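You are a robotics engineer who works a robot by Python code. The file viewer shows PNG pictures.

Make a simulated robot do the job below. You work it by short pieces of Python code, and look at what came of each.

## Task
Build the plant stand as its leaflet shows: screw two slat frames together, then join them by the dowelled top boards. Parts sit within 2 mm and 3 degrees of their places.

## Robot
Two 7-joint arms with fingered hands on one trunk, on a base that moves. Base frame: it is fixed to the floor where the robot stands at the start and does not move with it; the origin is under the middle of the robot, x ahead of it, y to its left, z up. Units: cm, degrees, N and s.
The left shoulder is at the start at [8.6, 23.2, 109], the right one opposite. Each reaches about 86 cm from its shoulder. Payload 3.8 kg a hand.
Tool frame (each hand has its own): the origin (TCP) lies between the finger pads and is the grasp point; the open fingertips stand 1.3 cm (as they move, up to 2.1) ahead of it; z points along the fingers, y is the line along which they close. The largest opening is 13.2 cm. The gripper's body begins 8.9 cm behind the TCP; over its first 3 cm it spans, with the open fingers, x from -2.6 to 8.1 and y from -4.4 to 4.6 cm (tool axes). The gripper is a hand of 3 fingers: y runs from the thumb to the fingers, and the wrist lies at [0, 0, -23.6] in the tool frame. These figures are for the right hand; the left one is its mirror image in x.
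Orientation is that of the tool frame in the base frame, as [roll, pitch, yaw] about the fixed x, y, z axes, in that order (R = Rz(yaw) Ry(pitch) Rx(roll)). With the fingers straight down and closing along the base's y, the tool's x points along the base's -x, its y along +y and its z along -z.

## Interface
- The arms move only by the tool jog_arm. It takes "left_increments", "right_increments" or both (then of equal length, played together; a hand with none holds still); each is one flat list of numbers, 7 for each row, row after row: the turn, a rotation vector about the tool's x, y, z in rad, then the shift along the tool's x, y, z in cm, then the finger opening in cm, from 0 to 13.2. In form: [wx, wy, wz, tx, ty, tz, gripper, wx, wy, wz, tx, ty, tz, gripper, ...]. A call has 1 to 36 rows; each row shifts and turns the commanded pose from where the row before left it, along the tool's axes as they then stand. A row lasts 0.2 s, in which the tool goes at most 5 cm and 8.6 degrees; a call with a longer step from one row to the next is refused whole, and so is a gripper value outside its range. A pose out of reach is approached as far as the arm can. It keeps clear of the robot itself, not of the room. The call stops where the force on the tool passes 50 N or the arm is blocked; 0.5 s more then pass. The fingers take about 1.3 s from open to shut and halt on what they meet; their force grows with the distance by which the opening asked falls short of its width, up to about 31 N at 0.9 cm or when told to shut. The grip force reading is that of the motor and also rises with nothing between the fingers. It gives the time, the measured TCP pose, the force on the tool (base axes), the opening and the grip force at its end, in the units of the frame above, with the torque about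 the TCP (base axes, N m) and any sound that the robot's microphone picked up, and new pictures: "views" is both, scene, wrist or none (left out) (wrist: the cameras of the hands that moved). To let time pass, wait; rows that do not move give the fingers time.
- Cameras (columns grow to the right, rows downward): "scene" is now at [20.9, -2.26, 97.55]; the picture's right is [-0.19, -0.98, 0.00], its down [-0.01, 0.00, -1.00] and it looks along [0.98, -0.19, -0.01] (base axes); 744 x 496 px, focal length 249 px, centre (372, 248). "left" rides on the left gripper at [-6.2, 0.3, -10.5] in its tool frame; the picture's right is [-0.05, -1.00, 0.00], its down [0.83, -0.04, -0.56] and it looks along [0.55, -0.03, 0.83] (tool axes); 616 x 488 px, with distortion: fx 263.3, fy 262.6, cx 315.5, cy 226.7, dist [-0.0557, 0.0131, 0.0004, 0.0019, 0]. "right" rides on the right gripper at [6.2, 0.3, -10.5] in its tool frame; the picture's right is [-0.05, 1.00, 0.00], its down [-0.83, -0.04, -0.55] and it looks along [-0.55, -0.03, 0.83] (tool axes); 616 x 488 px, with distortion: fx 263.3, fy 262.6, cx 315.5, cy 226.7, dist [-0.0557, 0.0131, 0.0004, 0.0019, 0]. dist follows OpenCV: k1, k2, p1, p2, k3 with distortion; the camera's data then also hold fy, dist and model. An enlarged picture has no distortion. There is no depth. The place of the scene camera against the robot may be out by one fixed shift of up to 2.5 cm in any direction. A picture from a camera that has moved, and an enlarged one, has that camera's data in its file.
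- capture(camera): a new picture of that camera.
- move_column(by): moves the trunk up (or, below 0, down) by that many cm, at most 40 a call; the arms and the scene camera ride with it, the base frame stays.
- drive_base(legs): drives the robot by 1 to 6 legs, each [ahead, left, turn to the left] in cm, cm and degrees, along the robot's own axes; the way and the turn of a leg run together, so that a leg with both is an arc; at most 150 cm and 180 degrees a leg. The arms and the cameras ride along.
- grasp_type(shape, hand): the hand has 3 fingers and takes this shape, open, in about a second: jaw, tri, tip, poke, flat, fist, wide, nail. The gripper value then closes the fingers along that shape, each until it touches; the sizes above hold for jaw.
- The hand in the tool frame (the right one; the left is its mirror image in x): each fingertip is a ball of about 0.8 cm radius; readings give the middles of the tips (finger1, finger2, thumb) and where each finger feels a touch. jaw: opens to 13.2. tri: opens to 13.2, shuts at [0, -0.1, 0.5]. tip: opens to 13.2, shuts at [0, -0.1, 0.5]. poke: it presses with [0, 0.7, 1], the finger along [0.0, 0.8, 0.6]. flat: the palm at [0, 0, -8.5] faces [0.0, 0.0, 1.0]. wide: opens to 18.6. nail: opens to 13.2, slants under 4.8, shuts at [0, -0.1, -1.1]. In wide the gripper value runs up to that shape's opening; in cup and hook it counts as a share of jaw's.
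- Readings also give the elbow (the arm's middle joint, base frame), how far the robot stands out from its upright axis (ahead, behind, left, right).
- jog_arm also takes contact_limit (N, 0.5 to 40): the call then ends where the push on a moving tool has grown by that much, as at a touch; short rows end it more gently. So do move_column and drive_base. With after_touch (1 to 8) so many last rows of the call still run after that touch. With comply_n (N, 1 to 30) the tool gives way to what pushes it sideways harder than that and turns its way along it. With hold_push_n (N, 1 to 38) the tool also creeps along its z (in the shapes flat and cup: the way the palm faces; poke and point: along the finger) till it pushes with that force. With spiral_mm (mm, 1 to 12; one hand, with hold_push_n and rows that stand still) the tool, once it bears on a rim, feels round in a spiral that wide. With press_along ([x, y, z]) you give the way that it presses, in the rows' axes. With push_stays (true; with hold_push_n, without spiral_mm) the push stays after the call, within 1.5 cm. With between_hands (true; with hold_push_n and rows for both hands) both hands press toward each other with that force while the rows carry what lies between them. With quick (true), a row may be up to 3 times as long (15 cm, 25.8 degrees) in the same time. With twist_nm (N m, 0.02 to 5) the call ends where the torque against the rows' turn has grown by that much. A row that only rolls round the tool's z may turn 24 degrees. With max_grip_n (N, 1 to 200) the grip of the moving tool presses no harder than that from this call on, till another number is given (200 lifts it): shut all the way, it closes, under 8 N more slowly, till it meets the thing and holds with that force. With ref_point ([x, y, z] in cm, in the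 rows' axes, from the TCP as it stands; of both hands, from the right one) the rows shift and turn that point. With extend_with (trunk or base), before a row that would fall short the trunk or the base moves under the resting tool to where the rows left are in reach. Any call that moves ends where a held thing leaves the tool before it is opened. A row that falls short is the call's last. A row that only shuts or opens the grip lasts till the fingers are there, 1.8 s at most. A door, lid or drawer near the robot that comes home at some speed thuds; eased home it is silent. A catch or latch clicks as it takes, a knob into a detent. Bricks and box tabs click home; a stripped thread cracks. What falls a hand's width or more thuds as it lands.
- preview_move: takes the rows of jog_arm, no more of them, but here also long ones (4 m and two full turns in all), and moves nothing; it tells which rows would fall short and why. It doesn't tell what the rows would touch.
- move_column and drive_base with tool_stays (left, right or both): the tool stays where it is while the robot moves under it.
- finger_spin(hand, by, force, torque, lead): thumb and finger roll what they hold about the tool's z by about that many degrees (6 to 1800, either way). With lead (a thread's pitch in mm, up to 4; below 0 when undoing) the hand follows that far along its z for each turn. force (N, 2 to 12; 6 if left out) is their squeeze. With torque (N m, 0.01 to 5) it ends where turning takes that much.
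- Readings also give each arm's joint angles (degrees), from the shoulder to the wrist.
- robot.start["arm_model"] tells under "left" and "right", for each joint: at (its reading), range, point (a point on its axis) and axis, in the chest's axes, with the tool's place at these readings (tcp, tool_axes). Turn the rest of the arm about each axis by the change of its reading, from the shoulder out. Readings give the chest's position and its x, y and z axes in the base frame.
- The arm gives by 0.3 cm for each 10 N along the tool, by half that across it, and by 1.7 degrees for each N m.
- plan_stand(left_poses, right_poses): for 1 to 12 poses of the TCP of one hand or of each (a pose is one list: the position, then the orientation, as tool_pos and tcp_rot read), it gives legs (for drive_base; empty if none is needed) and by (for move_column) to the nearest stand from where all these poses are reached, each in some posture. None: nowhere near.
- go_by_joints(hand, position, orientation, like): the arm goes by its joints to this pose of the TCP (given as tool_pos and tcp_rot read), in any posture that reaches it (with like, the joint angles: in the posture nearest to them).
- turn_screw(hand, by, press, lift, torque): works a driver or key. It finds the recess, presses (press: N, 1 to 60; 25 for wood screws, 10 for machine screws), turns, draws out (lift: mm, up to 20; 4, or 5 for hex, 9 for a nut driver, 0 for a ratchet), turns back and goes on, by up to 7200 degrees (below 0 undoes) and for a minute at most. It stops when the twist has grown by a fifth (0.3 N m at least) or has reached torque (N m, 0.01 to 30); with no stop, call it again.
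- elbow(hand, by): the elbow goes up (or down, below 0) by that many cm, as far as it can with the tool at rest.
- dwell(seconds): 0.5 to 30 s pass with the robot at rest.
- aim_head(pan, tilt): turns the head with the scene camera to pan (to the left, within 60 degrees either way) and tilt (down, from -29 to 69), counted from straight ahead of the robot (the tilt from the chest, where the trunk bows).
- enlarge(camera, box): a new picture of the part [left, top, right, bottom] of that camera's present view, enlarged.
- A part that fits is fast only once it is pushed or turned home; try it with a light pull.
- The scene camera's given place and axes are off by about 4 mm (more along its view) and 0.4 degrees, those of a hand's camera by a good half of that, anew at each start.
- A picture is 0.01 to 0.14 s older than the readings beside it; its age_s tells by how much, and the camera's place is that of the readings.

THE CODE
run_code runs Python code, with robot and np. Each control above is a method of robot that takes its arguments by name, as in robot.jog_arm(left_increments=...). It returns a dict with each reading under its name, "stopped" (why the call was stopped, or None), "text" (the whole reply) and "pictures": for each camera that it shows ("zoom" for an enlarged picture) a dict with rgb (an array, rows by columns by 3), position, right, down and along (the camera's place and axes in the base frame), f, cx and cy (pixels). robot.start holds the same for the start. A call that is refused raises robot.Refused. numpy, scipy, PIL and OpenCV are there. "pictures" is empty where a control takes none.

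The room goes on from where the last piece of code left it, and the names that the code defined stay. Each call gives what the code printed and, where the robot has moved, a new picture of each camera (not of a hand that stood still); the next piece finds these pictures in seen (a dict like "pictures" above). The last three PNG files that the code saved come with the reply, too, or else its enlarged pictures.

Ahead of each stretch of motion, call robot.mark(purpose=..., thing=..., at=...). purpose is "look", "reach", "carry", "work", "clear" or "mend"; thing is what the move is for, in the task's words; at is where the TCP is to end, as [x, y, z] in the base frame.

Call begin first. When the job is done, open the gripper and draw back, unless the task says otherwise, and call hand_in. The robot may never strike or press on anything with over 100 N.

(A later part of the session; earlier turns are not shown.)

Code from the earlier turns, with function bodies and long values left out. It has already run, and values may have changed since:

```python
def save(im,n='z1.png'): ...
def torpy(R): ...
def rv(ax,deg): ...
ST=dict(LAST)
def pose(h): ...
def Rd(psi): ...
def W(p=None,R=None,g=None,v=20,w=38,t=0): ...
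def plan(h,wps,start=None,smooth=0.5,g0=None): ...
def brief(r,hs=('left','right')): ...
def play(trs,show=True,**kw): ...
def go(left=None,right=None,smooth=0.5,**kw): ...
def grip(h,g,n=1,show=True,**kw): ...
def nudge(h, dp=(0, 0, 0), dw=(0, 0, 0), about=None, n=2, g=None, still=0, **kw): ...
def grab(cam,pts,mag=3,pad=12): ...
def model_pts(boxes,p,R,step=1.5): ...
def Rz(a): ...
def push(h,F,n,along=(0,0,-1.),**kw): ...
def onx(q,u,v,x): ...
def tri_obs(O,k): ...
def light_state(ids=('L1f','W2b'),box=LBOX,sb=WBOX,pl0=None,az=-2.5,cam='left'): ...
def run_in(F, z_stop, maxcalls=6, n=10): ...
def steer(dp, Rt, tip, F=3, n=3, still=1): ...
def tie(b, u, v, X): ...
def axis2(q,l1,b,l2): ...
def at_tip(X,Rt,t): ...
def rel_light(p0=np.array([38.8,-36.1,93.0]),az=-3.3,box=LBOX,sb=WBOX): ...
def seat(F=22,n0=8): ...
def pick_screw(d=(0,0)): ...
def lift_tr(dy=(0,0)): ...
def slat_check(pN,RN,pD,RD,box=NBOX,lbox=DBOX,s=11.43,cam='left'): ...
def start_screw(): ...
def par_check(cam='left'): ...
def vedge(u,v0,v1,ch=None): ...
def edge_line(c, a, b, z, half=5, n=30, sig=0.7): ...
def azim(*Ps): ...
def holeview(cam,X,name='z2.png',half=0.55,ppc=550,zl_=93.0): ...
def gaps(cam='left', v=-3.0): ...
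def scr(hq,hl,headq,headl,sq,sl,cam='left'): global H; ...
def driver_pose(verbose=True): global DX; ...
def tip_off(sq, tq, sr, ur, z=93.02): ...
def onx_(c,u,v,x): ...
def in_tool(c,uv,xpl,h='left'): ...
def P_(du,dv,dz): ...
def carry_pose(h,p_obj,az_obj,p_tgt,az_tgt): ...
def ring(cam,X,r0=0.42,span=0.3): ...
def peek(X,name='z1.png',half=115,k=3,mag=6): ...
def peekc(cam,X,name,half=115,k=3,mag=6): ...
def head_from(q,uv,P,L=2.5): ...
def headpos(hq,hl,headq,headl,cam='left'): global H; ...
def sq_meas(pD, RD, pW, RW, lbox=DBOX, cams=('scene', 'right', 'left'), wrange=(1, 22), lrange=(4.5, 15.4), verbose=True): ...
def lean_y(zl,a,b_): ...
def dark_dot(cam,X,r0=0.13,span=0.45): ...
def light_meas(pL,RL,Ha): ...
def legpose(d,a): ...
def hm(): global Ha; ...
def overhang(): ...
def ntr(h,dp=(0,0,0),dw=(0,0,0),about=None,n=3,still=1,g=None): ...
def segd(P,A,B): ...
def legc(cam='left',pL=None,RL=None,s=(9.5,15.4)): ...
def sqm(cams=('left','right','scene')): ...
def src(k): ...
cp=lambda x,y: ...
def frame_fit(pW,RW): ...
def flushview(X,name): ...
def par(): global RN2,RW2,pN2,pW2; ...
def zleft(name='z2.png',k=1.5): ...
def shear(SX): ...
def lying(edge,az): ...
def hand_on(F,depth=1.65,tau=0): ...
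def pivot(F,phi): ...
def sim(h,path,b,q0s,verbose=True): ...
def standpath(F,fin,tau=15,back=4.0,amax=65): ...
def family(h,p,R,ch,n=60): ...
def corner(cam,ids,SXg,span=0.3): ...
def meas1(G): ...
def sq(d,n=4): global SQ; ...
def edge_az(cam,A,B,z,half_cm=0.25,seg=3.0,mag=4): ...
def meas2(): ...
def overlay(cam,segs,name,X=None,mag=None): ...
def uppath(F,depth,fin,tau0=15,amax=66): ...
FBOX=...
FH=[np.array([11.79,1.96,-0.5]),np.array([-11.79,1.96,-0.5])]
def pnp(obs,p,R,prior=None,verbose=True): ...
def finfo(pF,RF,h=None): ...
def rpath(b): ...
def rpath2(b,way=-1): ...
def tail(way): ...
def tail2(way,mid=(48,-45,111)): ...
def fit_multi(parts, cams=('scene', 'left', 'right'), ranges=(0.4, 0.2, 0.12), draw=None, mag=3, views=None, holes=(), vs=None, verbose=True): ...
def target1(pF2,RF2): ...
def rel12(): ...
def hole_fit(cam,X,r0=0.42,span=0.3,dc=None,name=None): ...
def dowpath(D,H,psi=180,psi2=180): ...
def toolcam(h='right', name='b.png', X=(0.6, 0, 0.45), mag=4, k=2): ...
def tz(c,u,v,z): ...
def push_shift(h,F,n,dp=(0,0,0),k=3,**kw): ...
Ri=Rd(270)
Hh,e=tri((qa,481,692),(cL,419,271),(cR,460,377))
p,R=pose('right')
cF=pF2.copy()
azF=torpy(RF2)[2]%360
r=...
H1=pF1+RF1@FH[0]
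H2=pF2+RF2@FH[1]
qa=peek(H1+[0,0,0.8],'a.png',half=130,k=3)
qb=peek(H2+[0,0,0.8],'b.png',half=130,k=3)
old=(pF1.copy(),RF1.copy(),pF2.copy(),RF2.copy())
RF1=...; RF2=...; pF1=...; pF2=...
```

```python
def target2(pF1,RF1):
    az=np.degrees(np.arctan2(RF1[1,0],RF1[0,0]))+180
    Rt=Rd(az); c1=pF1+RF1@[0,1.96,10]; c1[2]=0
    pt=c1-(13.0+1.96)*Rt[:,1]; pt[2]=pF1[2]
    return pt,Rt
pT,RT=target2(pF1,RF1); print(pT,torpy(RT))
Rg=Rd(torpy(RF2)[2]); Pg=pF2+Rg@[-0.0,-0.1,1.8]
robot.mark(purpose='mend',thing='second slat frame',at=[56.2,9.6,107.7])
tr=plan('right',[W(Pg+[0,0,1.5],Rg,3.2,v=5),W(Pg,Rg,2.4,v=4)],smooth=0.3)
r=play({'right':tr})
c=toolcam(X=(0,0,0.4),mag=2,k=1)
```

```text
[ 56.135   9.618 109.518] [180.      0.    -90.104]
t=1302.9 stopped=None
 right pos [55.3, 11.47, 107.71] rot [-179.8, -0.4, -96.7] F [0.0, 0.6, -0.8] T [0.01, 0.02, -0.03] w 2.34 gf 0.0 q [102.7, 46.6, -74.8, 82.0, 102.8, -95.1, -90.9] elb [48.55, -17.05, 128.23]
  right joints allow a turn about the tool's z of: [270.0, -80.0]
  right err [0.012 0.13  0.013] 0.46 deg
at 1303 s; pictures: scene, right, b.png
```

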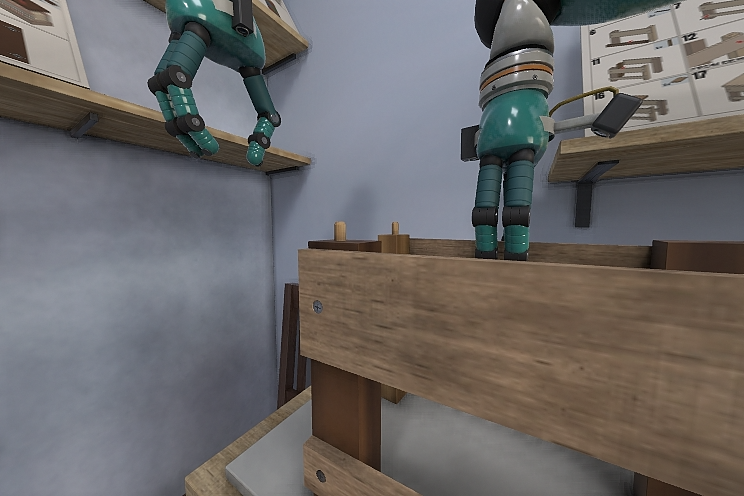

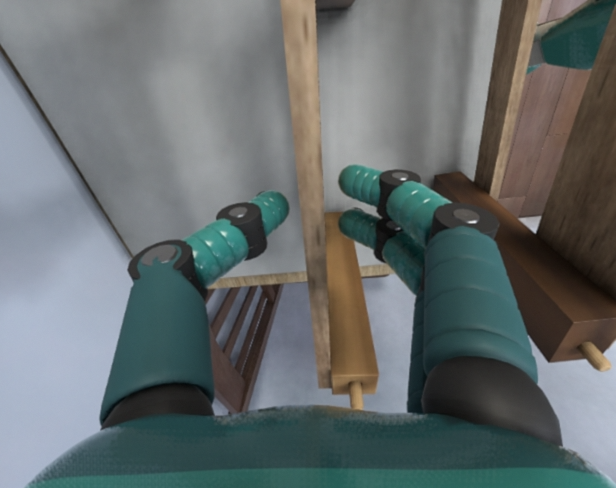

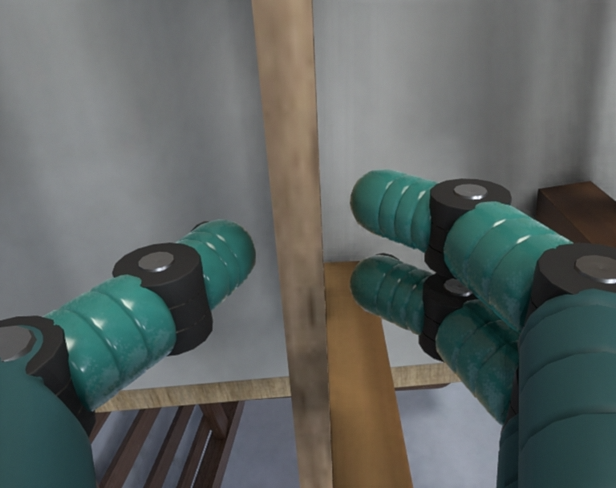

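```python
r=grip('right',0,n=2,show=False)
p,R=pose('right'); hF=(R.T@(pF2-p),R.T@RF2)
Q=RT@RF2.T; R1=Q@R; p1=pT+Q@(p-pF2)+[-1.2,0,1.0]
r=go(right=[W(p+[0,0,0.9],R,v=3),W(p1,R1,v=4,w=12)],smooth=0.4)
p,R=pose('right'); best=None
res=[]
for lean in(1.5,4,7):
    Rf=R@hF[1]@rv([1,0,0],lean); g=p+R@[0,0.1,0.4]; pf=g-Rf@[0,0,2.2]
    o=fit_multi([[FBOX,pF1,RF1,(.1,.1,.1,.1,.1,.2)],[FBOX,pf,Rf,(.3,.3,.3,2,2,1)]],ranges=(0.5,0.3,0.12),views=None if not res else VW)
    if not res: VW=[grab(cm,np.vstack([model_pts(FBOX,pF1,RF1),model_pts(FBOX,pf,Rf)]),3 if cm=='scene' else 2.5) for cm in('scene','left','right')]
    res.append(o); print(o[1][0],torpy(o[1][1]))
save(robot.capture(camera='left')['pictures']['left']['rgb'],'a.png')
```

```text
t=1306.4 stopped=None
 right pos [55.1, 9.73, 108.72] rot [-179.6, 0.1, -90.0] F [0.7, 0.6, -4.5] T [0.05, -0.01, 0.0] w 0.63 gf 31.1 q [102.4, 49.8, -73.2, 85.6, 103.0, -96.1, -96.9] elb [48.61, -19.24, 128.45]
  right joints allow a turn about the tool's z of: [300.0, -70.0]
  right_touch: [[1.26, 0.52, 0.37], [-1.09, 0.53, 0.32], [0.0, -0.41, 0.36]]
  right err [ 0.071 -0.025  0.109] 0.35 deg
{('scene', 0): (206, 0.012), ('scene', 1): (118, 0.032), ('left', 0): (354, 0.015), ('left', 1): (280, 0.02), ('right', 0): (213, 0.017), ('right', 1): (273, 0.008)} view corr [[0.04, 0.04, 0.01, 0.01, -0.07, 0.03], [0.16, -0.14, -0.18, -0.01, -0.04, 0.05], [0.21, -0.03, -0.11, -0.02, 0.09, 0.08]]
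[ 54.869   9.588 110.575] [-175.032    1.52   -90.239]
{('scene', 0): (206, 0.012), ('scene', 1): (127, 0.03), ('left', 0): (365, 0.015), ('left', 1): (313, 0.023), ('right', 0): (210, 0.017), ('right', 1): (276, 0.009)} view corr [[0.04, 0.04, 0.01, 0.03, -0.07, 0.04], [0.17, -0.16, -0.13, -0.07, -0.08, 0.01], [0.23, -0.01, -0.12, 0.02, 0.03, 0.06]]
[ 54.855   9.589 110.575] [-174.96     1.532  -90.248]
{('scene', 0): (209, 0.013), ('scene', 1): (126, 0.031), ('left', 0): (366, 0.014), ('left', 1): (316, 0.022), ('right', 0): (208, 0.016), ('right', 1): (276, 0.009)} view corr [[0.04, 0.05, 0.0, 0.03, -0.07, 0.04], [0.17, -0.16, -0.14, -0.06, -0.08, 0.0], [0.23, -0.0, -0.13, 0.04, 0.04, 0.05]]
[ 54.856   9.587 110.573] [-174.958    1.538  -90.245]
at 1307 s; pictures: scene, right, a.png
```

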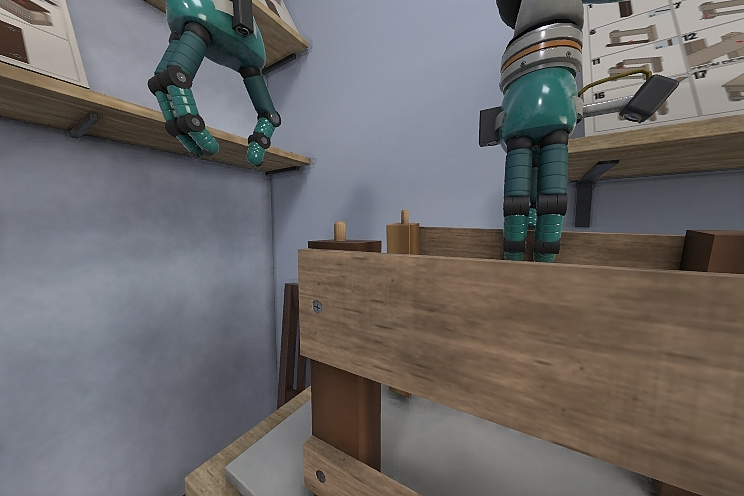

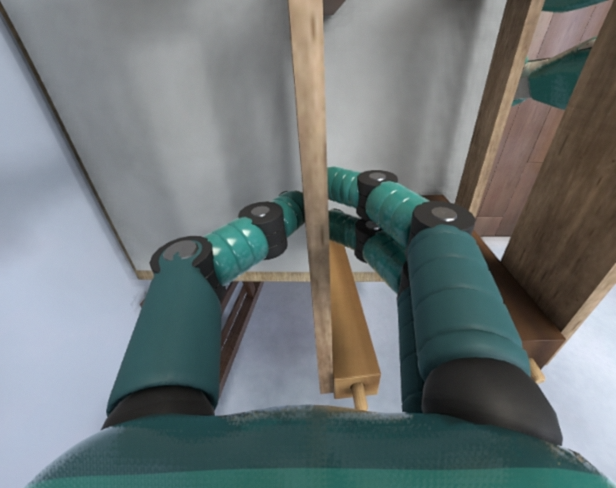

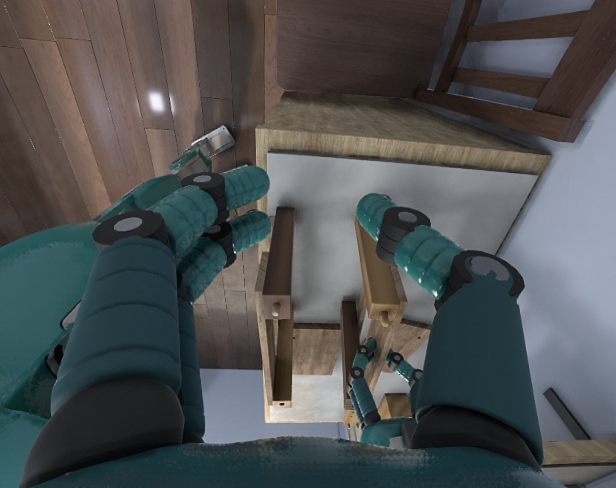

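```python
(pF1,RF1),(pF2,RF2)=fit_multi([[FBOX,pF1,RF1,(.1,.1,.1,.1,.1,.2)],[FBOX,*res[2][1],(.3,.3,.3,2,2,1)]],ranges=(0.3,0.12)); print(pF2,torpy(RF2))
pT,RT=target2(pF1,RF1)
def setdown(h,pF,RF,pT,RT):
    p,R=pose(h)
    lean=np.degrees(np.arcsin(-RF[:,2]@RT[:,1])); print('lean',lean)
    Rh=RT@rv([1,0,0],lean)
    e_now=pF+RF@[0,3.46,19.4]; e_t=pT+RT@[0,3.46,19.4]
    Q=Rh@RF.T; p1=e_t+Q@(p-e_now); R1=Q@R
    g=p1+R1@[0,0.1,0.35]; rel=g-e_t; ax=RT[:,0]
    tr=plan(h,[W(p1+[0,0,0.6],R1,v=3,w=5),W(p1+[0,0,-0.3],R1,v=2)],smooth=0.3); tr+=[tr[-1]]
    for a in np.linspace(0,lean,6)[1:]: tr.append((p1+[0,0,-0.3]+rv(ax,-a)@rel-rel,R1,0))
    tr+=[tr[-1]]*2
    return play({h:tr})
r=setdown('right',pF2,RF2,pT,RT)
(pF1,RF1),(pF2,RF2)=fit_multi([[FBOX,pF1,RF1,(.1,.1,.1,.1,.1,.2)],[FBOX,pT,RT,(.4,.4,.1,1,1,1)]],ranges=(0.4,0.2,0.12)); rel12(); finfo(pF2,RF2,'right')
save(robot.capture(camera='left')['pictures']['left']['rgb'],'a.png')
```

```text
{('scene', 0): (203, 0.012), ('scene', 1): (128, 0.028), ('left', 0): (361, 0.014), ('left', 1): (314, 0.022), ('right', 0): (207, 0.016), ('right', 1): (277, 0.009)} view corr [[0.04, 0.04, 0.01, 0.03, -0.06, 0.04], [0.16, -0.15, -0.13, -0.04, -0.05, 0.01], [0.23, 0.01, -0.14, 0.07, -0.01, 0.03]]
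[ 54.86    9.583 110.57 ] [-174.904    1.574  -90.24 ]
lean 5.100048476941932
t=1309.9 stopped=None
 right pos [56.1, 9.69, 107.41] rot [179.9, -1.5, -90.0] F [-1.0, -1.0, 2.8] T [0.04, 0.1, -0.02] w 0.65 gf 31.4 q [101.4, 48.3, -73.8, 82.5, 102.0, -96.8, -99.0] elb [48.82, -18.47, 128.0]
  right joints allow a turn about the tool's z of: [300.0, -70.0]
  right_touch: [[1.19, 0.5, 0.46], [-1.25, 0.47, 0.48], [0.0, -0.44, 0.33]]
  right err [-0.079 -0.012  0.054] 0.52 deg
{('scene', 0): (197, 0.009), ('scene', 1): (138, 0.031), ('left', 0): (356, 0.015), ('left', 1): (317, 0.022), ('right', 0): (202, 0.014), ('right', 1): (282, 0.009)} view corr [[0.02, 0.03, 0.01, 0.0, -0.02, 0.01], [0.1, -0.11, -0.16, -0.01, 0.05, -0.01], [0.15, -0.08, -0.14, 0.06, 0.17, 0.07]]
F1 [ 39.229   9.639 109.516] [-179.991    0.013   89.951] F2 [ 56.067   9.521 109.486] [179.576  -0.177 -90.115]
 hole err [array([0.14, 0.12, 0.03]), array([0.17, 0.12, 0.03])]  foot err [array([0.14, 0.11, 0.03]), array([0.17, 0.11, 0.03])]
feet [array([55.44, -3.88, 90.13]), array([52.44, -3.87, 90.15]), array([55.49, 22.8 , 90.05]), array([52.49, 22.81, 90.07])]
holes [array([ 54.09,  -2.26, 110.04]), array([ 54.13,  21.32, 109.96])]
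in hand [ 0.223  0.037 -2.071] [-0.326 -1.324  0.109]
at 1310 s; pictures: scene, right, a.png
```

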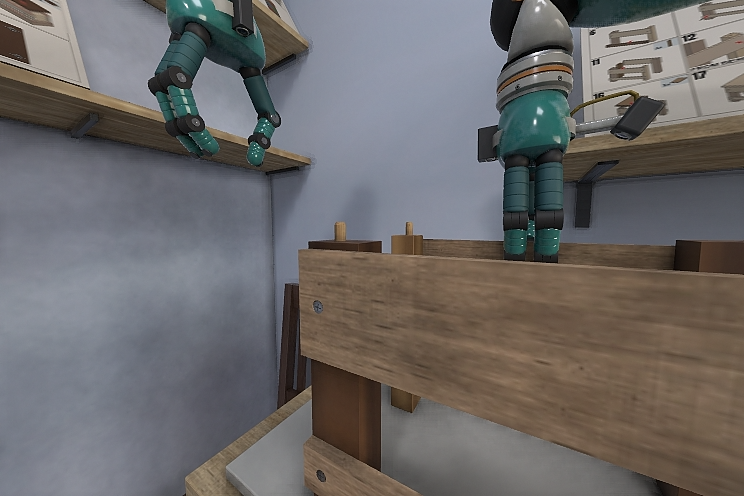

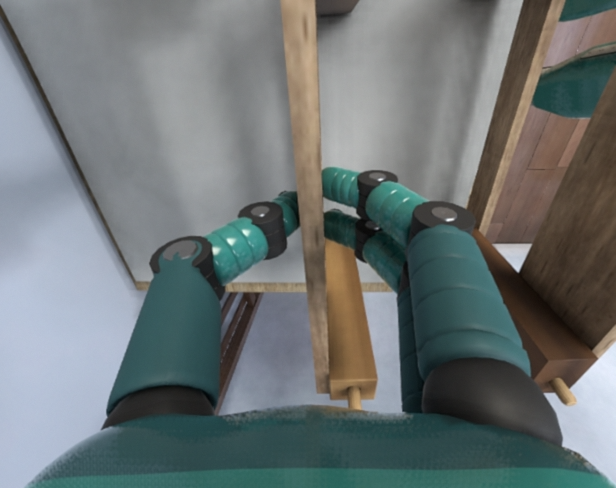

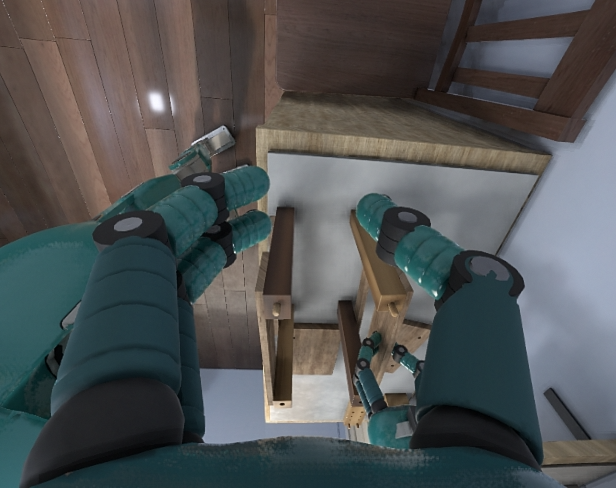

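```python
r=nudge('right',(0.12,0.48,0.08),n=4,still=2)
(pF1,RF1),(pF2,RF2)=fit_multi([[FBOX,pF1,RF1,(.1,.1,.1,.1,.1,.2)],[FBOX,pF2+[0.05,0.1,0],RF2,(.4,.4,.1,1,1,1)]],ranges=(0.3,0.2,0.12)); rel12(); finfo(pF2,RF2,'right'); print(r.get('right_mean force'))
save(robot.capture(camera='left')['pictures']['left']['rgb'],'a.png')
```

```text
t=1311.2 stopped=None
 right pos [56.35, 10.21, 107.51] rot [-179.9, -1.6, -89.9] F [0.3, -2.2, 1.0] T [0.02, 0.07, 0.03] w 0.69 gf 31.8 q [101.6, 47.4, -73.9, 81.3, 101.8, -97.0, -99.3] elb [48.78, -18.02, 127.94]
  right joints allow a turn about the tool's z of: [280.0, -70.0]
  right_touch: [[1.17, 0.47, 0.33], [-1.23, 0.5, 0.36], [0.08, -0.42, 0.35]]
  right err [0.13 0.04 0.02] 0.25 deg
{('scene', 0): (203, 0.009), ('scene', 1): (140, 0.027), ('left', 0): (362, 0.015), ('left', 1): (302, 0.022), ('right', 0): (216, 0.015), ('right', 1): (279, 0.017)} view corr [[0.02, 0.04, -0.01, 0.02, -0.02, -0.02], [0.09, -0.1, -0.11, -0.03, 0.03, 0.01], [0.06, -0.06, -0.08, -0.21, 0.22, 0.09]]
F1 [ 39.214   9.628 109.524] [-179.986    0.034   89.922] F2 [ 56.208   9.945 109.499] [179.479  -0.188 -90.05 ]
 hole err [array([ 0.02, -0.3 ,  0.02]), array([ 0.01, -0.3 ,  0.03])]  foot err [array([ 0.02, -0.31,  0.02]), array([ 0.01, -0.31,  0.03])]
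feet [array([55.56, -3.46, 90.15]), array([52.56, -3.46, 90.18]), array([55.58, 23.22, 90.06]), array([52.58, 23.22, 90.09])]
holes [array([ 54.24,  -1.84, 110.06]), array([ 54.26,  21.74, 109.98])]
in hand [ 0.32   0.139 -1.981] [-0.623 -1.412  0.145]
[-0.66, -1.64, 0.87]
at 1311 s; pictures: scene, right, a.png
```

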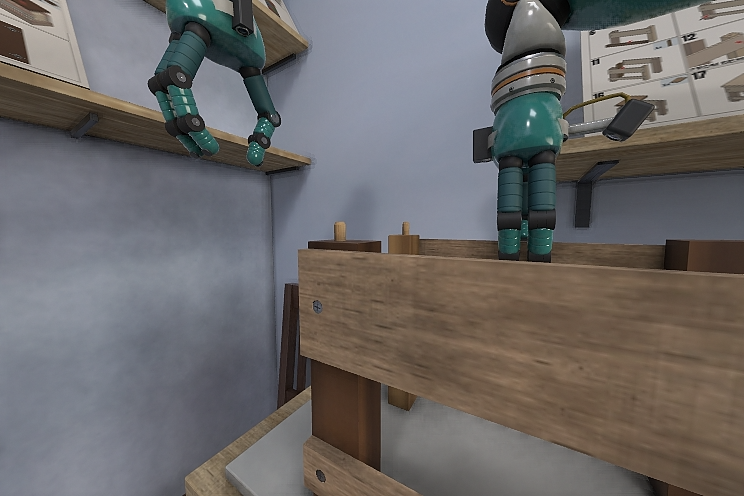

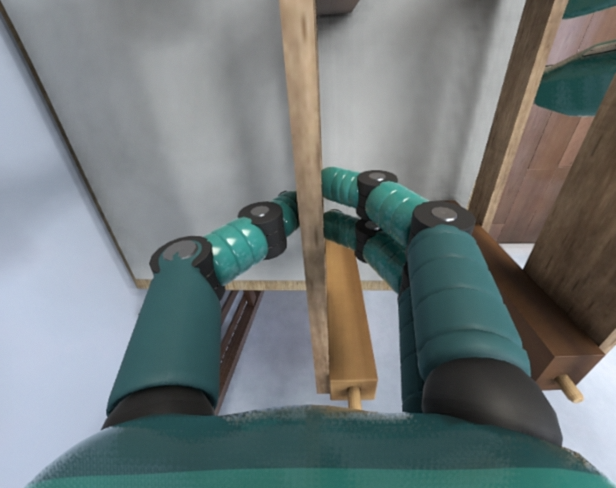

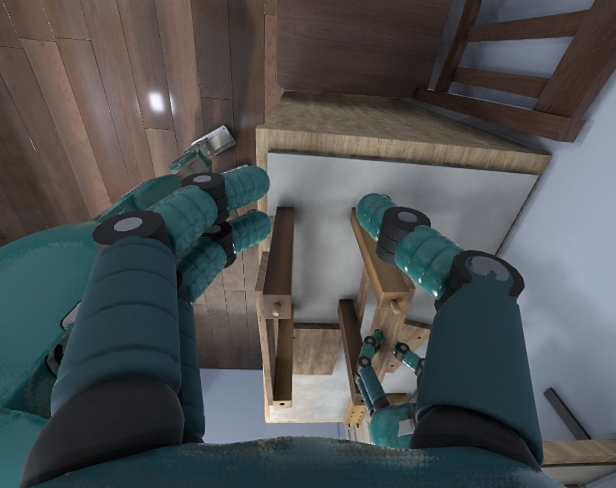

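```python
r=nudge('right',(0.0,-0.42,0.0),n=4,still=2)
def remeas(dp=(0,0,0)):
    global pF1,RF1,pF2,RF2
    (pF1,RF1),(pF2,RF2)=fit_multi([[FBOX,pF1,RF1,(.1,.1,.1,.1,.1,.2)],[FBOX,pF2+np.array(dp),RF2,(.4,.4,.1,1,1,1)]],ranges=(0.3,0.2,0.12))
    pT,RT=target2(pF1,RF1); print(torpy(RF1),torpy(RF2),'F2 hole err',[(pF2+RF2@f-pT-RT@f).round(2) for f in FH],' foot err',[(pF2+RF2@f-pT-RT@f).round(2) for f in(np.array([11.79,1.96,19.4]),np.array([-11.79,1.96,19.4]))])
remeas((0,-0.2,0)); print(r.get('right_mean force'))
save(robot.capture(camera='left')['pictures']['left']['rgb'],'a.png')
```

```text
t=1312.5 stopped=None
 right pos [56.26, 9.84, 107.53] rot [-179.9, -1.6, -90.0] F [-0.2, 2.4, 1.9] T [-0.03, 0.07, -0.02] w 0.69 gf 31.0 q [102.1, 48.1, -75.0, 81.9, 102.5, -96.2, -99.3] elb [48.54, -18.15, 127.89]
  right joints allow a turn about the tool's z of: [280.0, -70.0]
  right_touch: [[1.18, 0.54, 0.42], [-1.12, 0.43, 0.47], [-0.03, -0.47, 0.35]]
  right err [-0.09  0.05  0.02] 0.10 deg
{('scene', 0): (191, 0.009), ('scene', 1): (138, 0.026), ('left', 0): (364, 0.015), ('left', 1): (307, 0.022), ('right', 0): (210, 0.015), ('right', 1): (240, 0.012)} view corr [[0.03, 0.02, -0.01, 0.0, -0.02, 0.01], [0.08, -0.12, -0.11, -0.06, 0.04, 0.0], [0.06, -0.02, -0.06, 0.0, 0.05, 0.08]]
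[-179.988    0.02    89.937] [179.854  -0.168 -90.647] F2 hole err [array([-0.05,  0.14,  0.01]), array([ 0.19,  0.14, -0.05])]  foot err [array([-0.1 ,  0.08,  0.01]), array([ 0.14,  0.08, -0.05])]
[0.36, 2.2, 1.74]
at 1313 s; pictures: scene, a.png
```

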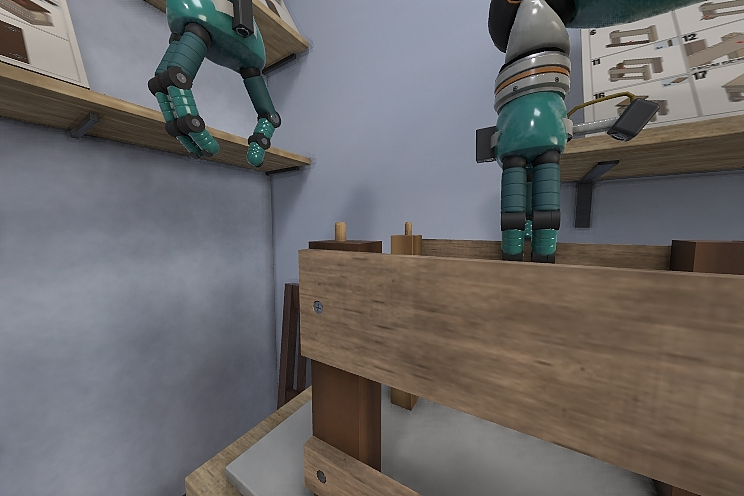

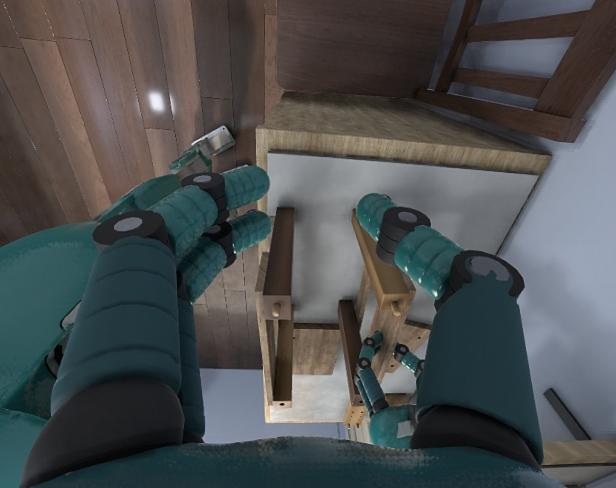

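```python
import inspect
remeas()
s=robot.capture(camera='scene')['pictures']['scene']; save(s['rgb'],'s.png')
l=robot.capture(camera='left')['pictures']['left']; save(l['rgb'],'l.png')
rr=robot.capture(camera='right')['pictures']['right']; save(rr['rgb'],'r.png')
print(ST['text'])
```

```text
{('scene', 0): (188, 0.009), ('scene', 1): (140, 0.031), ('left', 0): (369, 0.014), ('left', 1): (306, 0.02), ('right', 0): (209, 0.014), ('right', 1): (236, 0.012)} view corr [[0.03, 0.03, -0.02, 0.01, -0.03, 0.02], [0.1, -0.12, -0.13, -0.05, 0.02, 0.0], [0.06, -0.02, -0.07, 0.01, 0.05, 0.09]]
[-179.995    0.02    89.934] [179.853  -0.154 -90.658] F2 hole err [array([-0.05,  0.15,  0.01]), array([ 0.2 ,  0.14, -0.05])]  foot err [array([-0.1 ,  0.09,  0.01]), array([ 0.15,  0.09, -0.05])]
time_s: 1312.5
left_tool_pos: [44.32, 38.3, 119.41]
left_tcp_rot: [-177.2, 1.8, -90.1]
left_force: [-0.3, -0.7, 0.3]
left_mean force: [0.26, -0.07, 0.01]
left_wrist_torque: [0.0, 0.01, 0.02]
left_grip_width: 3.9
left_grasp_force: 0.1
left_shape: jaw
left_fingertips: [[-1.15, 2.76, 0.53], [1.19, 2.8, 0.55], [0.02, -2.91, 0.41]]
left_joint angles: [106.4, 52.9, -62.9, 74.6, -79.6, 110.0, 23.3]
left_elbow: [17.36, 45.97, 131.27]
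right_tool_pos: [56.26, 9.84, 107.53]
right_tcp_rot: [-179.9, -1.6, -90.0]
right_force: [-0.2, 2.4, 1.9]
right_mean force: [0.36, 2.2, 1.74]
right_wrist_torque: [-0.03, 0.07, -0.02]
right_grip_width: 0.69
right_grasp_force: 31.0
right_shape: tip
right_fingertips: [[1.21, 1.05, 0.36], [-1.21, 0.91, 0.38], [0.08, -0.93, 0.2]]
right_touch: [[1.18, 0.54, 0.42], [-1.12, 0.43, 0.47], [-0.03, -0.47, 0.35]]
right_joint angles: [102.1, 48.1, -75.0, 81.9, 102.5, -96.2, -99.3]
right_elbow: [48.54, -18.15, 127.89]
right joints allow a turn about the tool's z of: [280.0, -70.0]
trunk travel left (down, up): [-48.4, -0.3]
robot x, y, heading: [5.65, 0.49, 24.9]
stands out: [57.5, 28.0, 44.0, 41.8]
chest position: [3.57, -0.24, 118.5]
chest axes: [[0.9037, 0.4143, -0.108], [-0.4167, 0.909, -0.0002], [0.0981, 0.0452, 0.9942]]
head pan, tilt: [4.9, 5.0]
at 1313 s; pictures: s.png, l.png, r.png
```

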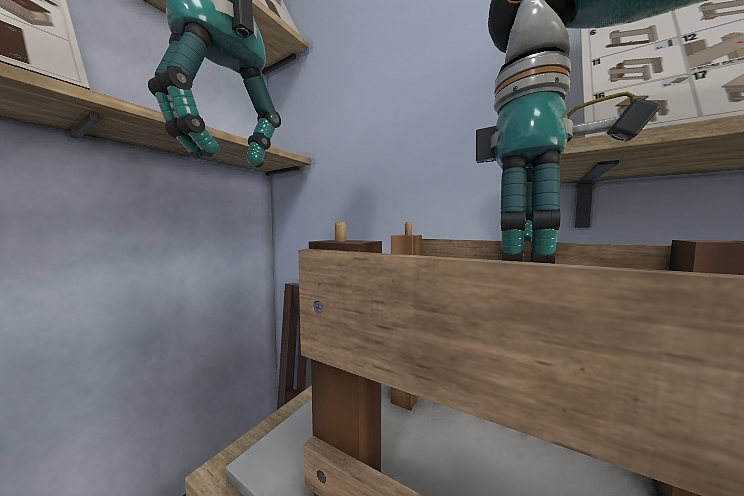

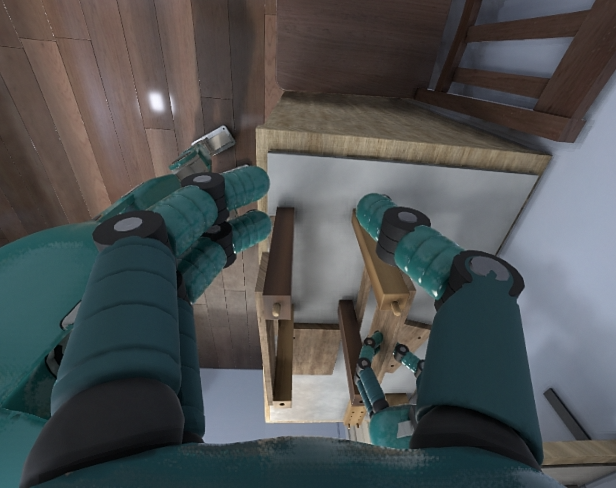

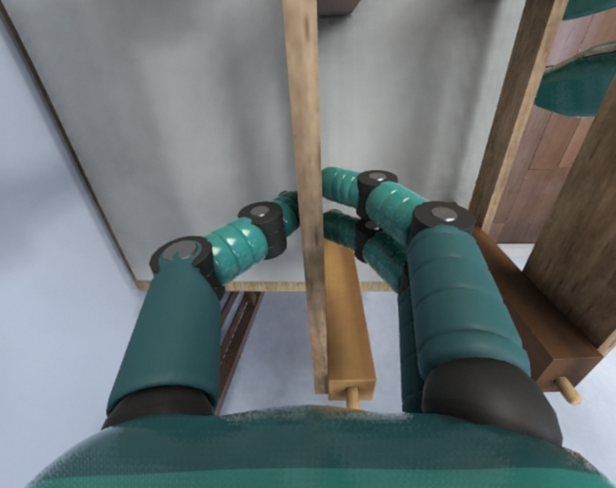

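```python
p,R=pose('right')
robot.mark(purpose='mend',thing='far slat frame',at=[56.2,9.7,107.5])
r=nudge('right',(-0.06,-0.13,0),(0,0,0.6),about=(54.2,9.7,107.5),n=3,still=3)
print(ST['right_mean force'])
remeas((-0.06,-0.13,0))
```

```text
t=1313.8 stopped=None
 right pos [56.17, 9.73, 107.49] rot [-179.9, -1.5, -89.6] F [-0.4, 1.8, 0.4] T [-0.01, 0.05, -0.01] w 0.69 gf 31.9 q [102.0, 48.4, -74.9, 82.3, 102.5, -96.2, -99.7] elb [48.7, -18.46, 127.96]
  right joints allow a turn about the tool's z of: [280.0, -70.0]
  right_touch: [[1.22, 0.47, 0.36], [-1.06, 0.33, 0.38], [0.01, -0.5, 0.32]]
  right err [-0.028 -0.002 -0.04 ] 0.22 deg
[-0.35, 1.77, 0.05]
{('scene', 0): (198, 0.01), ('scene', 1): (142, 0.028), ('left', 0): (356, 0.015), ('left', 1): (311, 0.021), ('right', 0): (204, 0.017), ('right', 1): (241, 0.014)} view corr [[0.01, 0.05, -0.02, 0.03, -0.05, 0.02], [0.13, -0.13, -0.17, 0.01, -0.04, 0.0], [0.02, -0.03, -0.26, 0.13, 0.11, 0.05]]
[-179.985    0.027   89.907] [179.67   -0.137 -90.629] F2 hole err [array([-0.03, -0.04,  0.01]), array([ 0.19, -0.04, -0.04])]  foot err [array([-0.14, -0.09,  0.01]), array([ 0.08, -0.09, -0.04])]
at 1314 s; pictures: scene, 5897_zoom.png, 5898_zoom.png, 5899_zoom.png
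```

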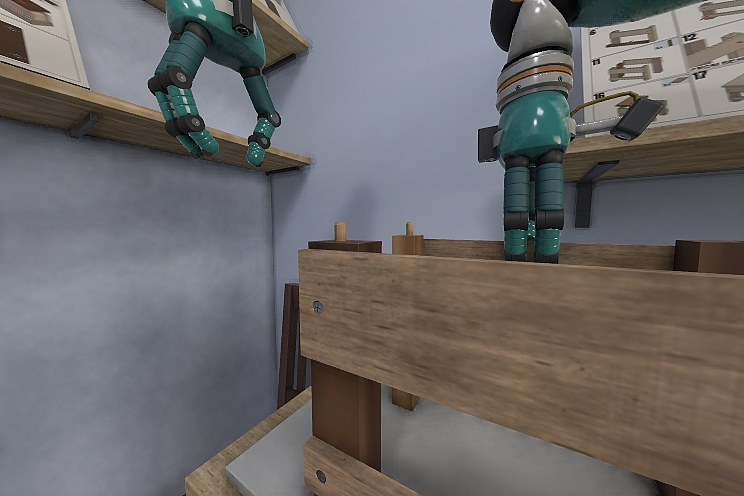

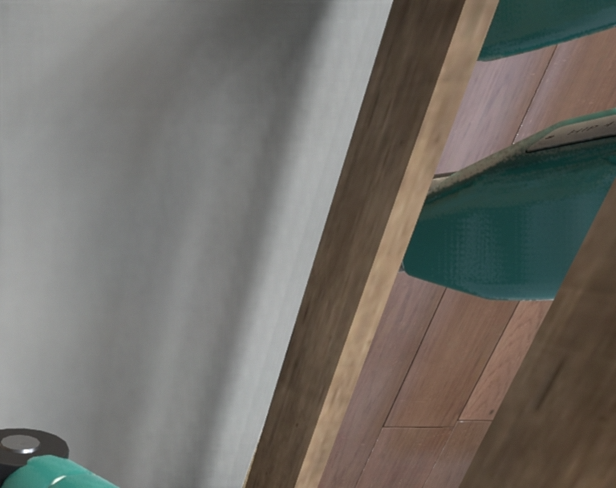

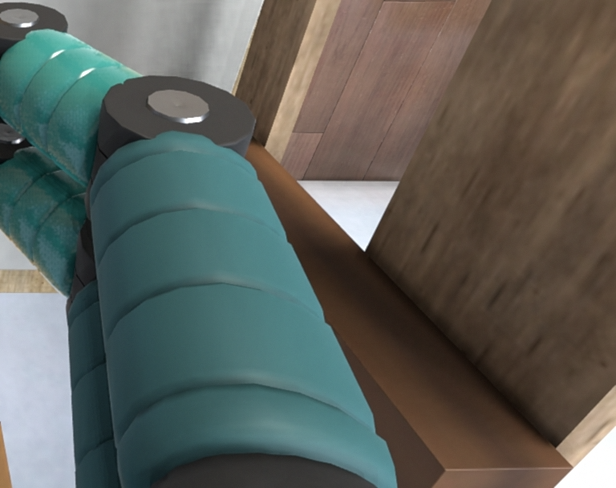

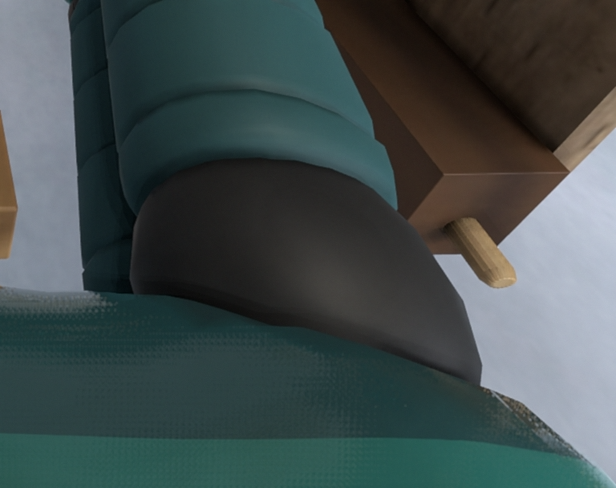

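```python
r=nudge('right',(-0.03,0.06,0),(0,0,2.0),about=(56.2,9.7,107.5),n=3,still=3)
print(ST['right_mean force'])
remeas()
save(np.zeros((8,8,3),np.uint8),'n.png')
```

```text
t=1315.2 stopped=None
 right pos [56.14, 9.77, 107.5] rot [-179.7, -1.7, -87.7] F [0.5, -0.3, 0.1] T [0.0, 0.04, -0.14] w 0.69 gf 31.7 q [102.0, 48.3, -74.8, 82.5, 102.2, -96.4, -101.3] elb [48.39, -18.13, 128.18]
  right joints allow a turn about the tool's z of: [280.0, -70.0]
  right_touch: [[1.13, 0.47, 0.5], [-1.11, 0.44, 0.4], [0.02, -0.56, 0.33]]
  right err [ 0.001 -0.019  0.01 ] 0.30 deg
[0.16, -0.46, -0.32]
{('scene', 0): (204, 0.01), ('scene', 1): (135, 0.03), ('left', 0): (357, 0.014), ('left', 1): (313, 0.021), ('right', 0): (194, 0.017), ('right', 1): (145, 0.012)} view corr [[0.02, 0.05, -0.02, 0.02, -0.03, 0.03], [0.1, -0.14, -0.17, -0.01, 0.04, 0.04], [0.05, -0.02, -0.13, 0.03, 0.19, 0.22]]
[-179.996    0.04    89.921] [179.99   -0.156 -90.475] F2 hole err [array([-0.02, -0.02,  0.  ]), array([ 0.14, -0.02, -0.06])]  foot err [array([-0.03, -0.07,  0.  ]), array([ 0.13, -0.07, -0.06])]
at 1315 s; pictures: scene, n.png
```

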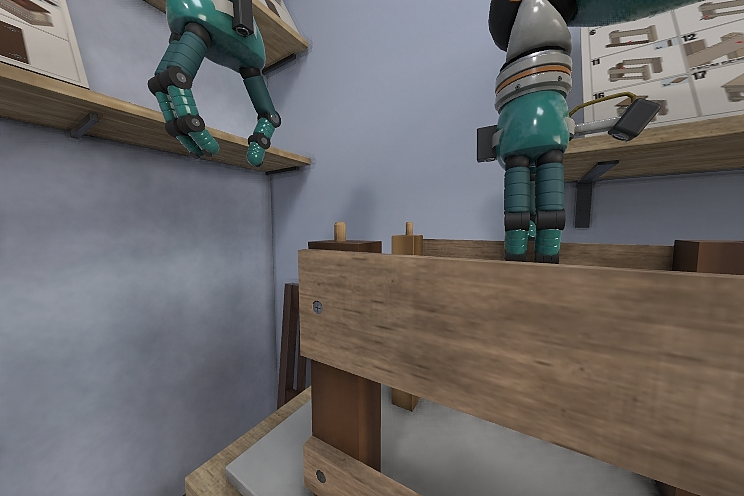

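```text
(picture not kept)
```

```python
r=nudge('right',(-0.04,0.02,0),(0,0,0.8),about=(56.2,9.7,107.5),n=2,still=3)
print(ST['right_mean force'])
remeas()
save(np.zeros((8,8,3),np.uint8),'n.png')
```

```text
t=1316.3 stopped=None
 right pos [56.09, 9.71, 107.51] rot [-179.7, -1.8, -86.7] F [-0.5, 0.4, 0.3] T [-0.03, 0.03, -0.07] w 0.67 gf 31.4 q [101.9, 48.2, -74.6, 82.7, 102.2, -96.4, -102.1] elb [48.52, -18.17, 128.13]
  right joints allow a turn about the tool's z of: [280.0, -70.0]
  right_touch: [[1.18, 0.52, 0.54], [-1.07, 0.43, 0.3], [-0.04, -0.37, 0.24]]
  right err [-0.009 -0.079  0.01 ] 0.22 deg
[-0.19, -0.58, 0.37]
{('scene', 0): (204, 0.011), ('scene', 1): (138, 0.027), ('left', 0): (356, 0.015), ('left', 1): (312, 0.02), ('right', 0): (191, 0.018), ('right', 1): (142, 0.012)} view corr [[0.03, 0.04, 0.01, 0.02, -0.08, 0.02], [0.14, -0.16, -0.16, -0.04, 0.0, 0.04], [0.2, -0.15, -0.13, -0.06, 0.03, 0.19]]
[-179.995    0.07    89.891] [-179.975   -0.144  -89.506] F2 hole err [array([ 0.01, -0.01, -0.01]), array([-0.24, -0.01, -0.07])]  foot err [array([ 0.02, -0.06, -0.01]), array([-0.23, -0.06, -0.06])]
at 1316 s; pictures: scene, n.png
```

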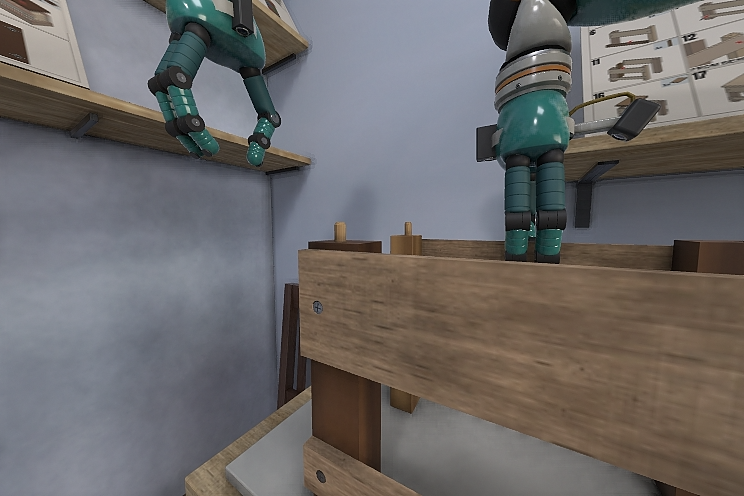

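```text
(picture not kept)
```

```python
r=nudge('right',(0.12,0.03,0),(0,0,-2.8),about=(56.1,9.7,107.5),n=3,still=3)
print(ST['right_mean force'])
remeas()
save(np.zeros((8,8,3),np.uint8),'n.png')
```

```text
t=1317.6 stopped=None
 right pos [56.27, 9.78, 107.55] rot [-179.9, -1.7, -89.1] F [0.4, -0.4, -0.7] T [-0.01, 0.03, 0.04] w 0.67 gf 30.7 q [101.9, 48.1, -74.7, 82.0, 102.3, -96.5, -100.1] elb [48.52, -18.17, 128.13]
  right joints allow a turn about the tool's z of: [280.0, -70.0]
  right_touch: [[1.26, 0.38, 0.53], [-1.1, 0.4, 0.36], [-0.03, -0.47, 0.26]]
  right err [0.059 0.04  0.04 ] 0.45 deg
[-0.23, -0.88, 0.16]
{('scene', 0): (187, 0.01), ('scene', 1): (139, 0.025), ('left', 0): (365, 0.018), ('left', 1): (314, 0.024), ('right', 0): (201, 0.014), ('right', 1): (293, 0.017)} view corr [[-0.01, 0.01, 0.0, -0.02, 0.05, -0.05], [0.04, -0.11, -0.04, -0.1, 0.11, -0.03], [0.08, -0.1, -0.0, -0.18, 0.32, 0.0]]
[179.988   0.011  89.987] [179.521  -0.253 -89.294] F2 hole err [array([ 0.16, -0.07,  0.06]), array([-0.13, -0.07, -0.05])]  foot err [array([-0.  , -0.16,  0.06]), array([-0.3 , -0.16, -0.05])]
at 1318 s; pictures: scene, n.png
```

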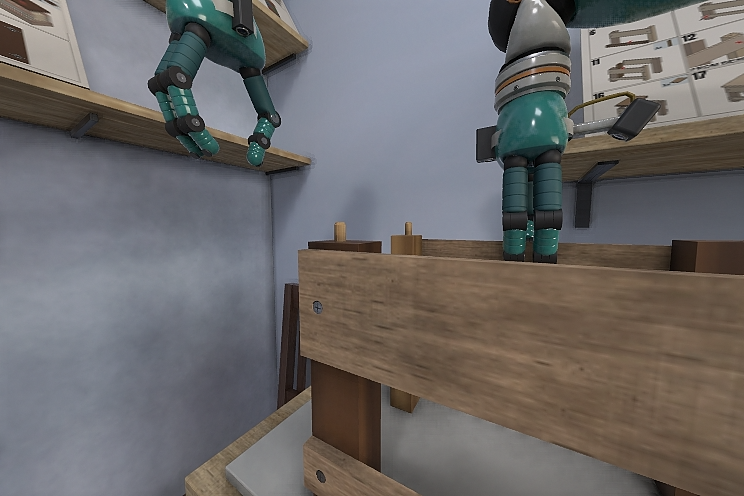

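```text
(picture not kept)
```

```python
r=nudge('right',(-0.04,0.03,-0.02),(0,0,-2.1),about=(56.2,9.7,107.5),n=3,still=3)
print(ST['right_mean force'])
remeas()
save(np.zeros((8,8,3),np.uint8),'n.png')
```

```text
t=1318.9 stopped=None
 right pos [56.24, 9.76, 107.54] rot [-179.7, -1.5, -91.1] F [-0.8, -0.7, 2.6] T [0.0, 0.05, 0.09] w 0.62 gf 30.8 q [101.8, 48.3, -74.6, 82.4, 102.3, -96.2, -98.0] elb [48.66, -18.42, 127.99]
  right joints allow a turn about the tool's z of: [300.0, -70.0]
  right_touch: [[1.12, 0.42, 0.39], [-1.24, 0.63, 0.45], [0.02, -0.5, 0.43]]
  right err [ 0.007 -0.047  0.01 ] 0.30 deg
[0.06, 0.2, 2.31]
{('scene', 0): (193, 0.01), ('scene', 1): (137, 0.025), ('left', 0): (366, 0.017), ('left', 1): (305, 0.023), ('right', 0): (224, 0.013), ('right', 1): (261, 0.029)} view corr [[0.0, 0.0, -0.0, 0.01, 0.04, -0.02], [0.04, -0.09, -0.07, -0.08, 0.11, -0.03], [0.03, -0.11, 0.01, -0.04, 0.31, -0.11]]
[179.984  -0.015  89.989] [179.592  -0.223 -89.35 ] F2 hole err [array([ 0.13, -0.08,  0.05]), array([-0.14, -0.08, -0.04])]  foot err [array([-0.01, -0.16,  0.05]), array([-0.28, -0.16, -0.04])]
at 1319 s; pictures: scene, n.png
```

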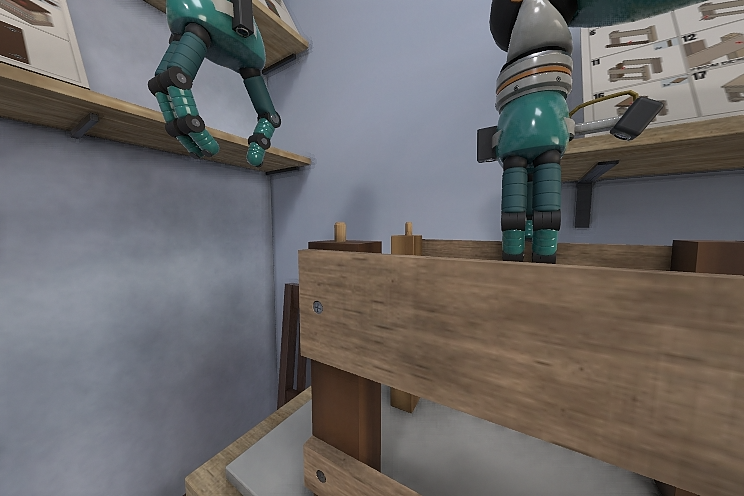

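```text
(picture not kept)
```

```python
r=nudge('right',(0,0.03,0.08),(0,0,-0.4),about=(56.2,9.7,107.5),n=2,still=3)
print(ST['right_mean force'])
remeas()
save(np.zeros((8,8,3),np.uint8),'n.png')
```

```text
t=1320.1 stopped=None
 right pos [56.27, 9.81, 107.55] rot [-179.6, -1.8, -91.6] F [0.3, -2.0, -0.2] T [0.03, 0.05, 0.11] w 0.61 gf 31.0 q [102.0, 48.1, -74.7, 82.1, 102.2, -96.4, -97.5] elb [48.61, -18.2, 127.93]
  right joints allow a turn about the tool's z of: [300.0, -70.0]
  right_touch: [[1.06, 0.39, 0.45], [-1.15, 0.51, 0.41], [-0.03, -0.42, 0.35]]
  right err [ 0.03  0.02 -0.07] 0.33 deg
[-0.06, -1.99, 0.45]
{('scene', 0): (190, 0.01), ('scene', 1): (142, 0.023), ('left', 0): (363, 0.017), ('left', 1): (318, 0.024), ('right', 0): (222, 0.012), ('right', 1): (247, 0.028)} view corr [[0.02, 0.0, 0.0, 0.02, 0.03, -0.02], [0.06, -0.09, -0.09, -0.07, 0.09, -0.03], [0.12, -0.09, -0.02, -0.23, 0.3, -0.07]]
[179.982  -0.003  89.978] [179.458  -0.223 -89.423] F2 hole err [array([ 0.17, -0.03,  0.05]), array([-0.07, -0.03, -0.04])]  foot err [array([-0.01, -0.11,  0.06]), array([-0.26, -0.11, -0.04])]
at 1320 s; pictures: scene, n.png
```

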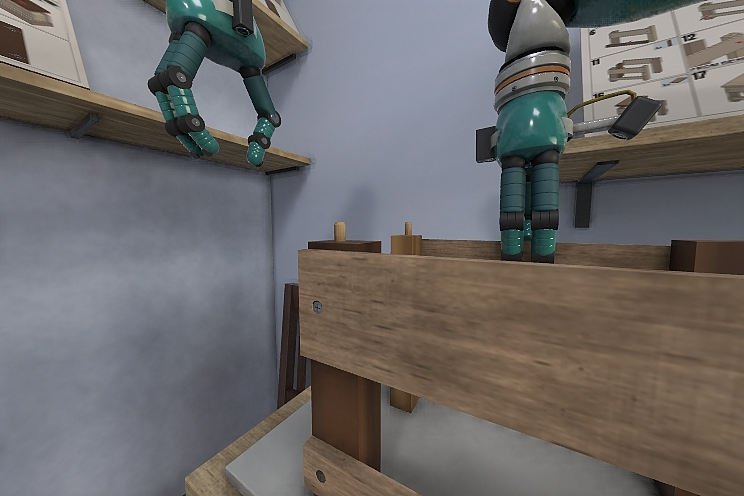

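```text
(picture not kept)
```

```python
r=nudge('right',(-0.02,0.0,0.0),(0,0,-0.5),about=(56.2,9.7,107.5),n=2,still=3)
print(ST['right_mean force'])
remeas()
save(np.zeros((8,8,3),np.uint8),'n.png')
```

```text
t=1321.2 stopped=None
 right pos [56.1, 9.87, 107.5] rot [-179.8, -1.7, -91.8] F [0.3, -0.6, 0.6] T [0.02, 0.04, 0.09] w 0.61 gf 30.8 q [101.9, 48.1, -74.6, 82.3, 102.3, -96.4, -97.1] elb [48.71, -18.42, 127.71]
  right joints allow a turn about the tool's z of: [290.0, -70.0]
  right_touch: [[1.11, 0.41, 0.39], [-1.21, 0.49, 0.38], [-0.07, -0.54, 0.36]]
  right err [-0.151  0.061 -0.05 ] 0.37 deg
[-0.5, -1.22, 0.01]
{('scene', 0): (187, 0.01), ('scene', 1): (139, 0.027), ('left', 0): (366, 0.017), ('left', 1): (310, 0.023), ('right', 0): (223, 0.011), ('right', 1): (255, 0.028)} view corr [[0.01, 0.0, 0.0, 0.01, 0.05, -0.02], [0.04, -0.07, -0.07, -0.06, 0.11, -0.03], [0.06, -0.06, -0.04, -0.11, 0.31, -0.1]]
[179.984  -0.017  89.997] [179.762  -0.229 -89.515] F2 hole err [array([ 0.04, -0.02,  0.05]), array([-0.16, -0.02, -0.04])]  foot err [array([-0.04, -0.1 ,  0.05]), array([-0.24, -0.1 , -0.04])]
at 1321 s; pictures: scene, n.png
```

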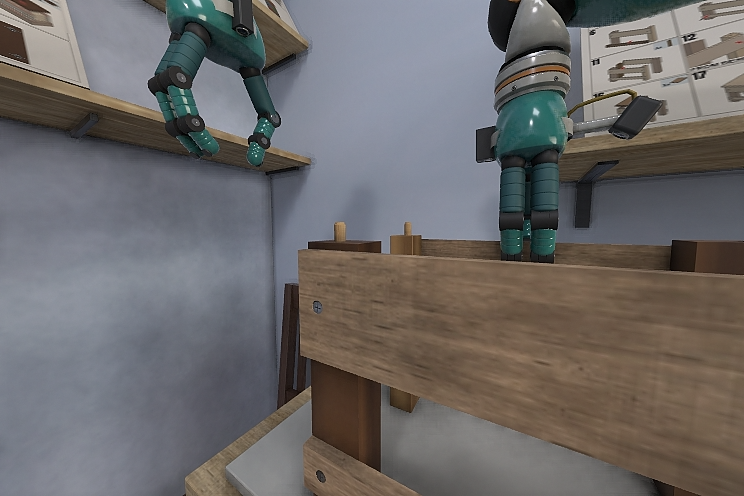

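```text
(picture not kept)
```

```python
r=nudge('right',(0.1,-0.02,0.04),(0,0,-0.8),about=(56.2,9.7,107.5),n=2,still=3)
print(ST['right_mean force'])
remeas()
save(np.zeros((8,8,3),np.uint8),'n.png')
```

```text
t=1322.3 stopped=None
 right pos [56.18, 9.79, 107.53] rot [-179.8, -1.6, -92.9] F [-0.3, -0.5, 0.0] T [0.07, 0.04, 0.12] w 0.61 gf 31.2 q [101.9, 48.1, -74.6, 82.1, 102.4, -96.4, -96.3] elb [48.71, -18.42, 127.71]
  right joints allow a turn about the tool's z of: [290.0, -70.0]
  right_touch: [[1.13, 0.36, 0.38], [-1.21, 0.49, 0.5], [-0.01, -0.47, 0.32]]
  right err [-0.022 -0.061 -0.01 ] 0.32 deg
[-0.32, -0.28, -0.08]
{('scene', 0): (187, 0.01), ('scene', 1): (140, 0.027), ('left', 0): (369, 0.017), ('left', 1): (305, 0.024), ('right', 0): (223, 0.011), ('right', 1): (255, 0.028)} view corr [[0.01, 0.01, -0.01, 0.01, 0.05, -0.02], [0.03, -0.07, -0.07, -0.04, 0.12, -0.03], [-0.0, -0.04, -0.06, -0.08, 0.35, -0.13]]
[179.979  -0.028  90.003] [179.584  -0.217 -89.634] F2 hole err [array([ 0.09, -0.01,  0.05]), array([-0.06, -0.01, -0.04])]  foot err [array([-0.05, -0.09,  0.05]), array([-0.2 , -0.09, -0.04])]
at 1322 s; pictures: scene, n.png
```

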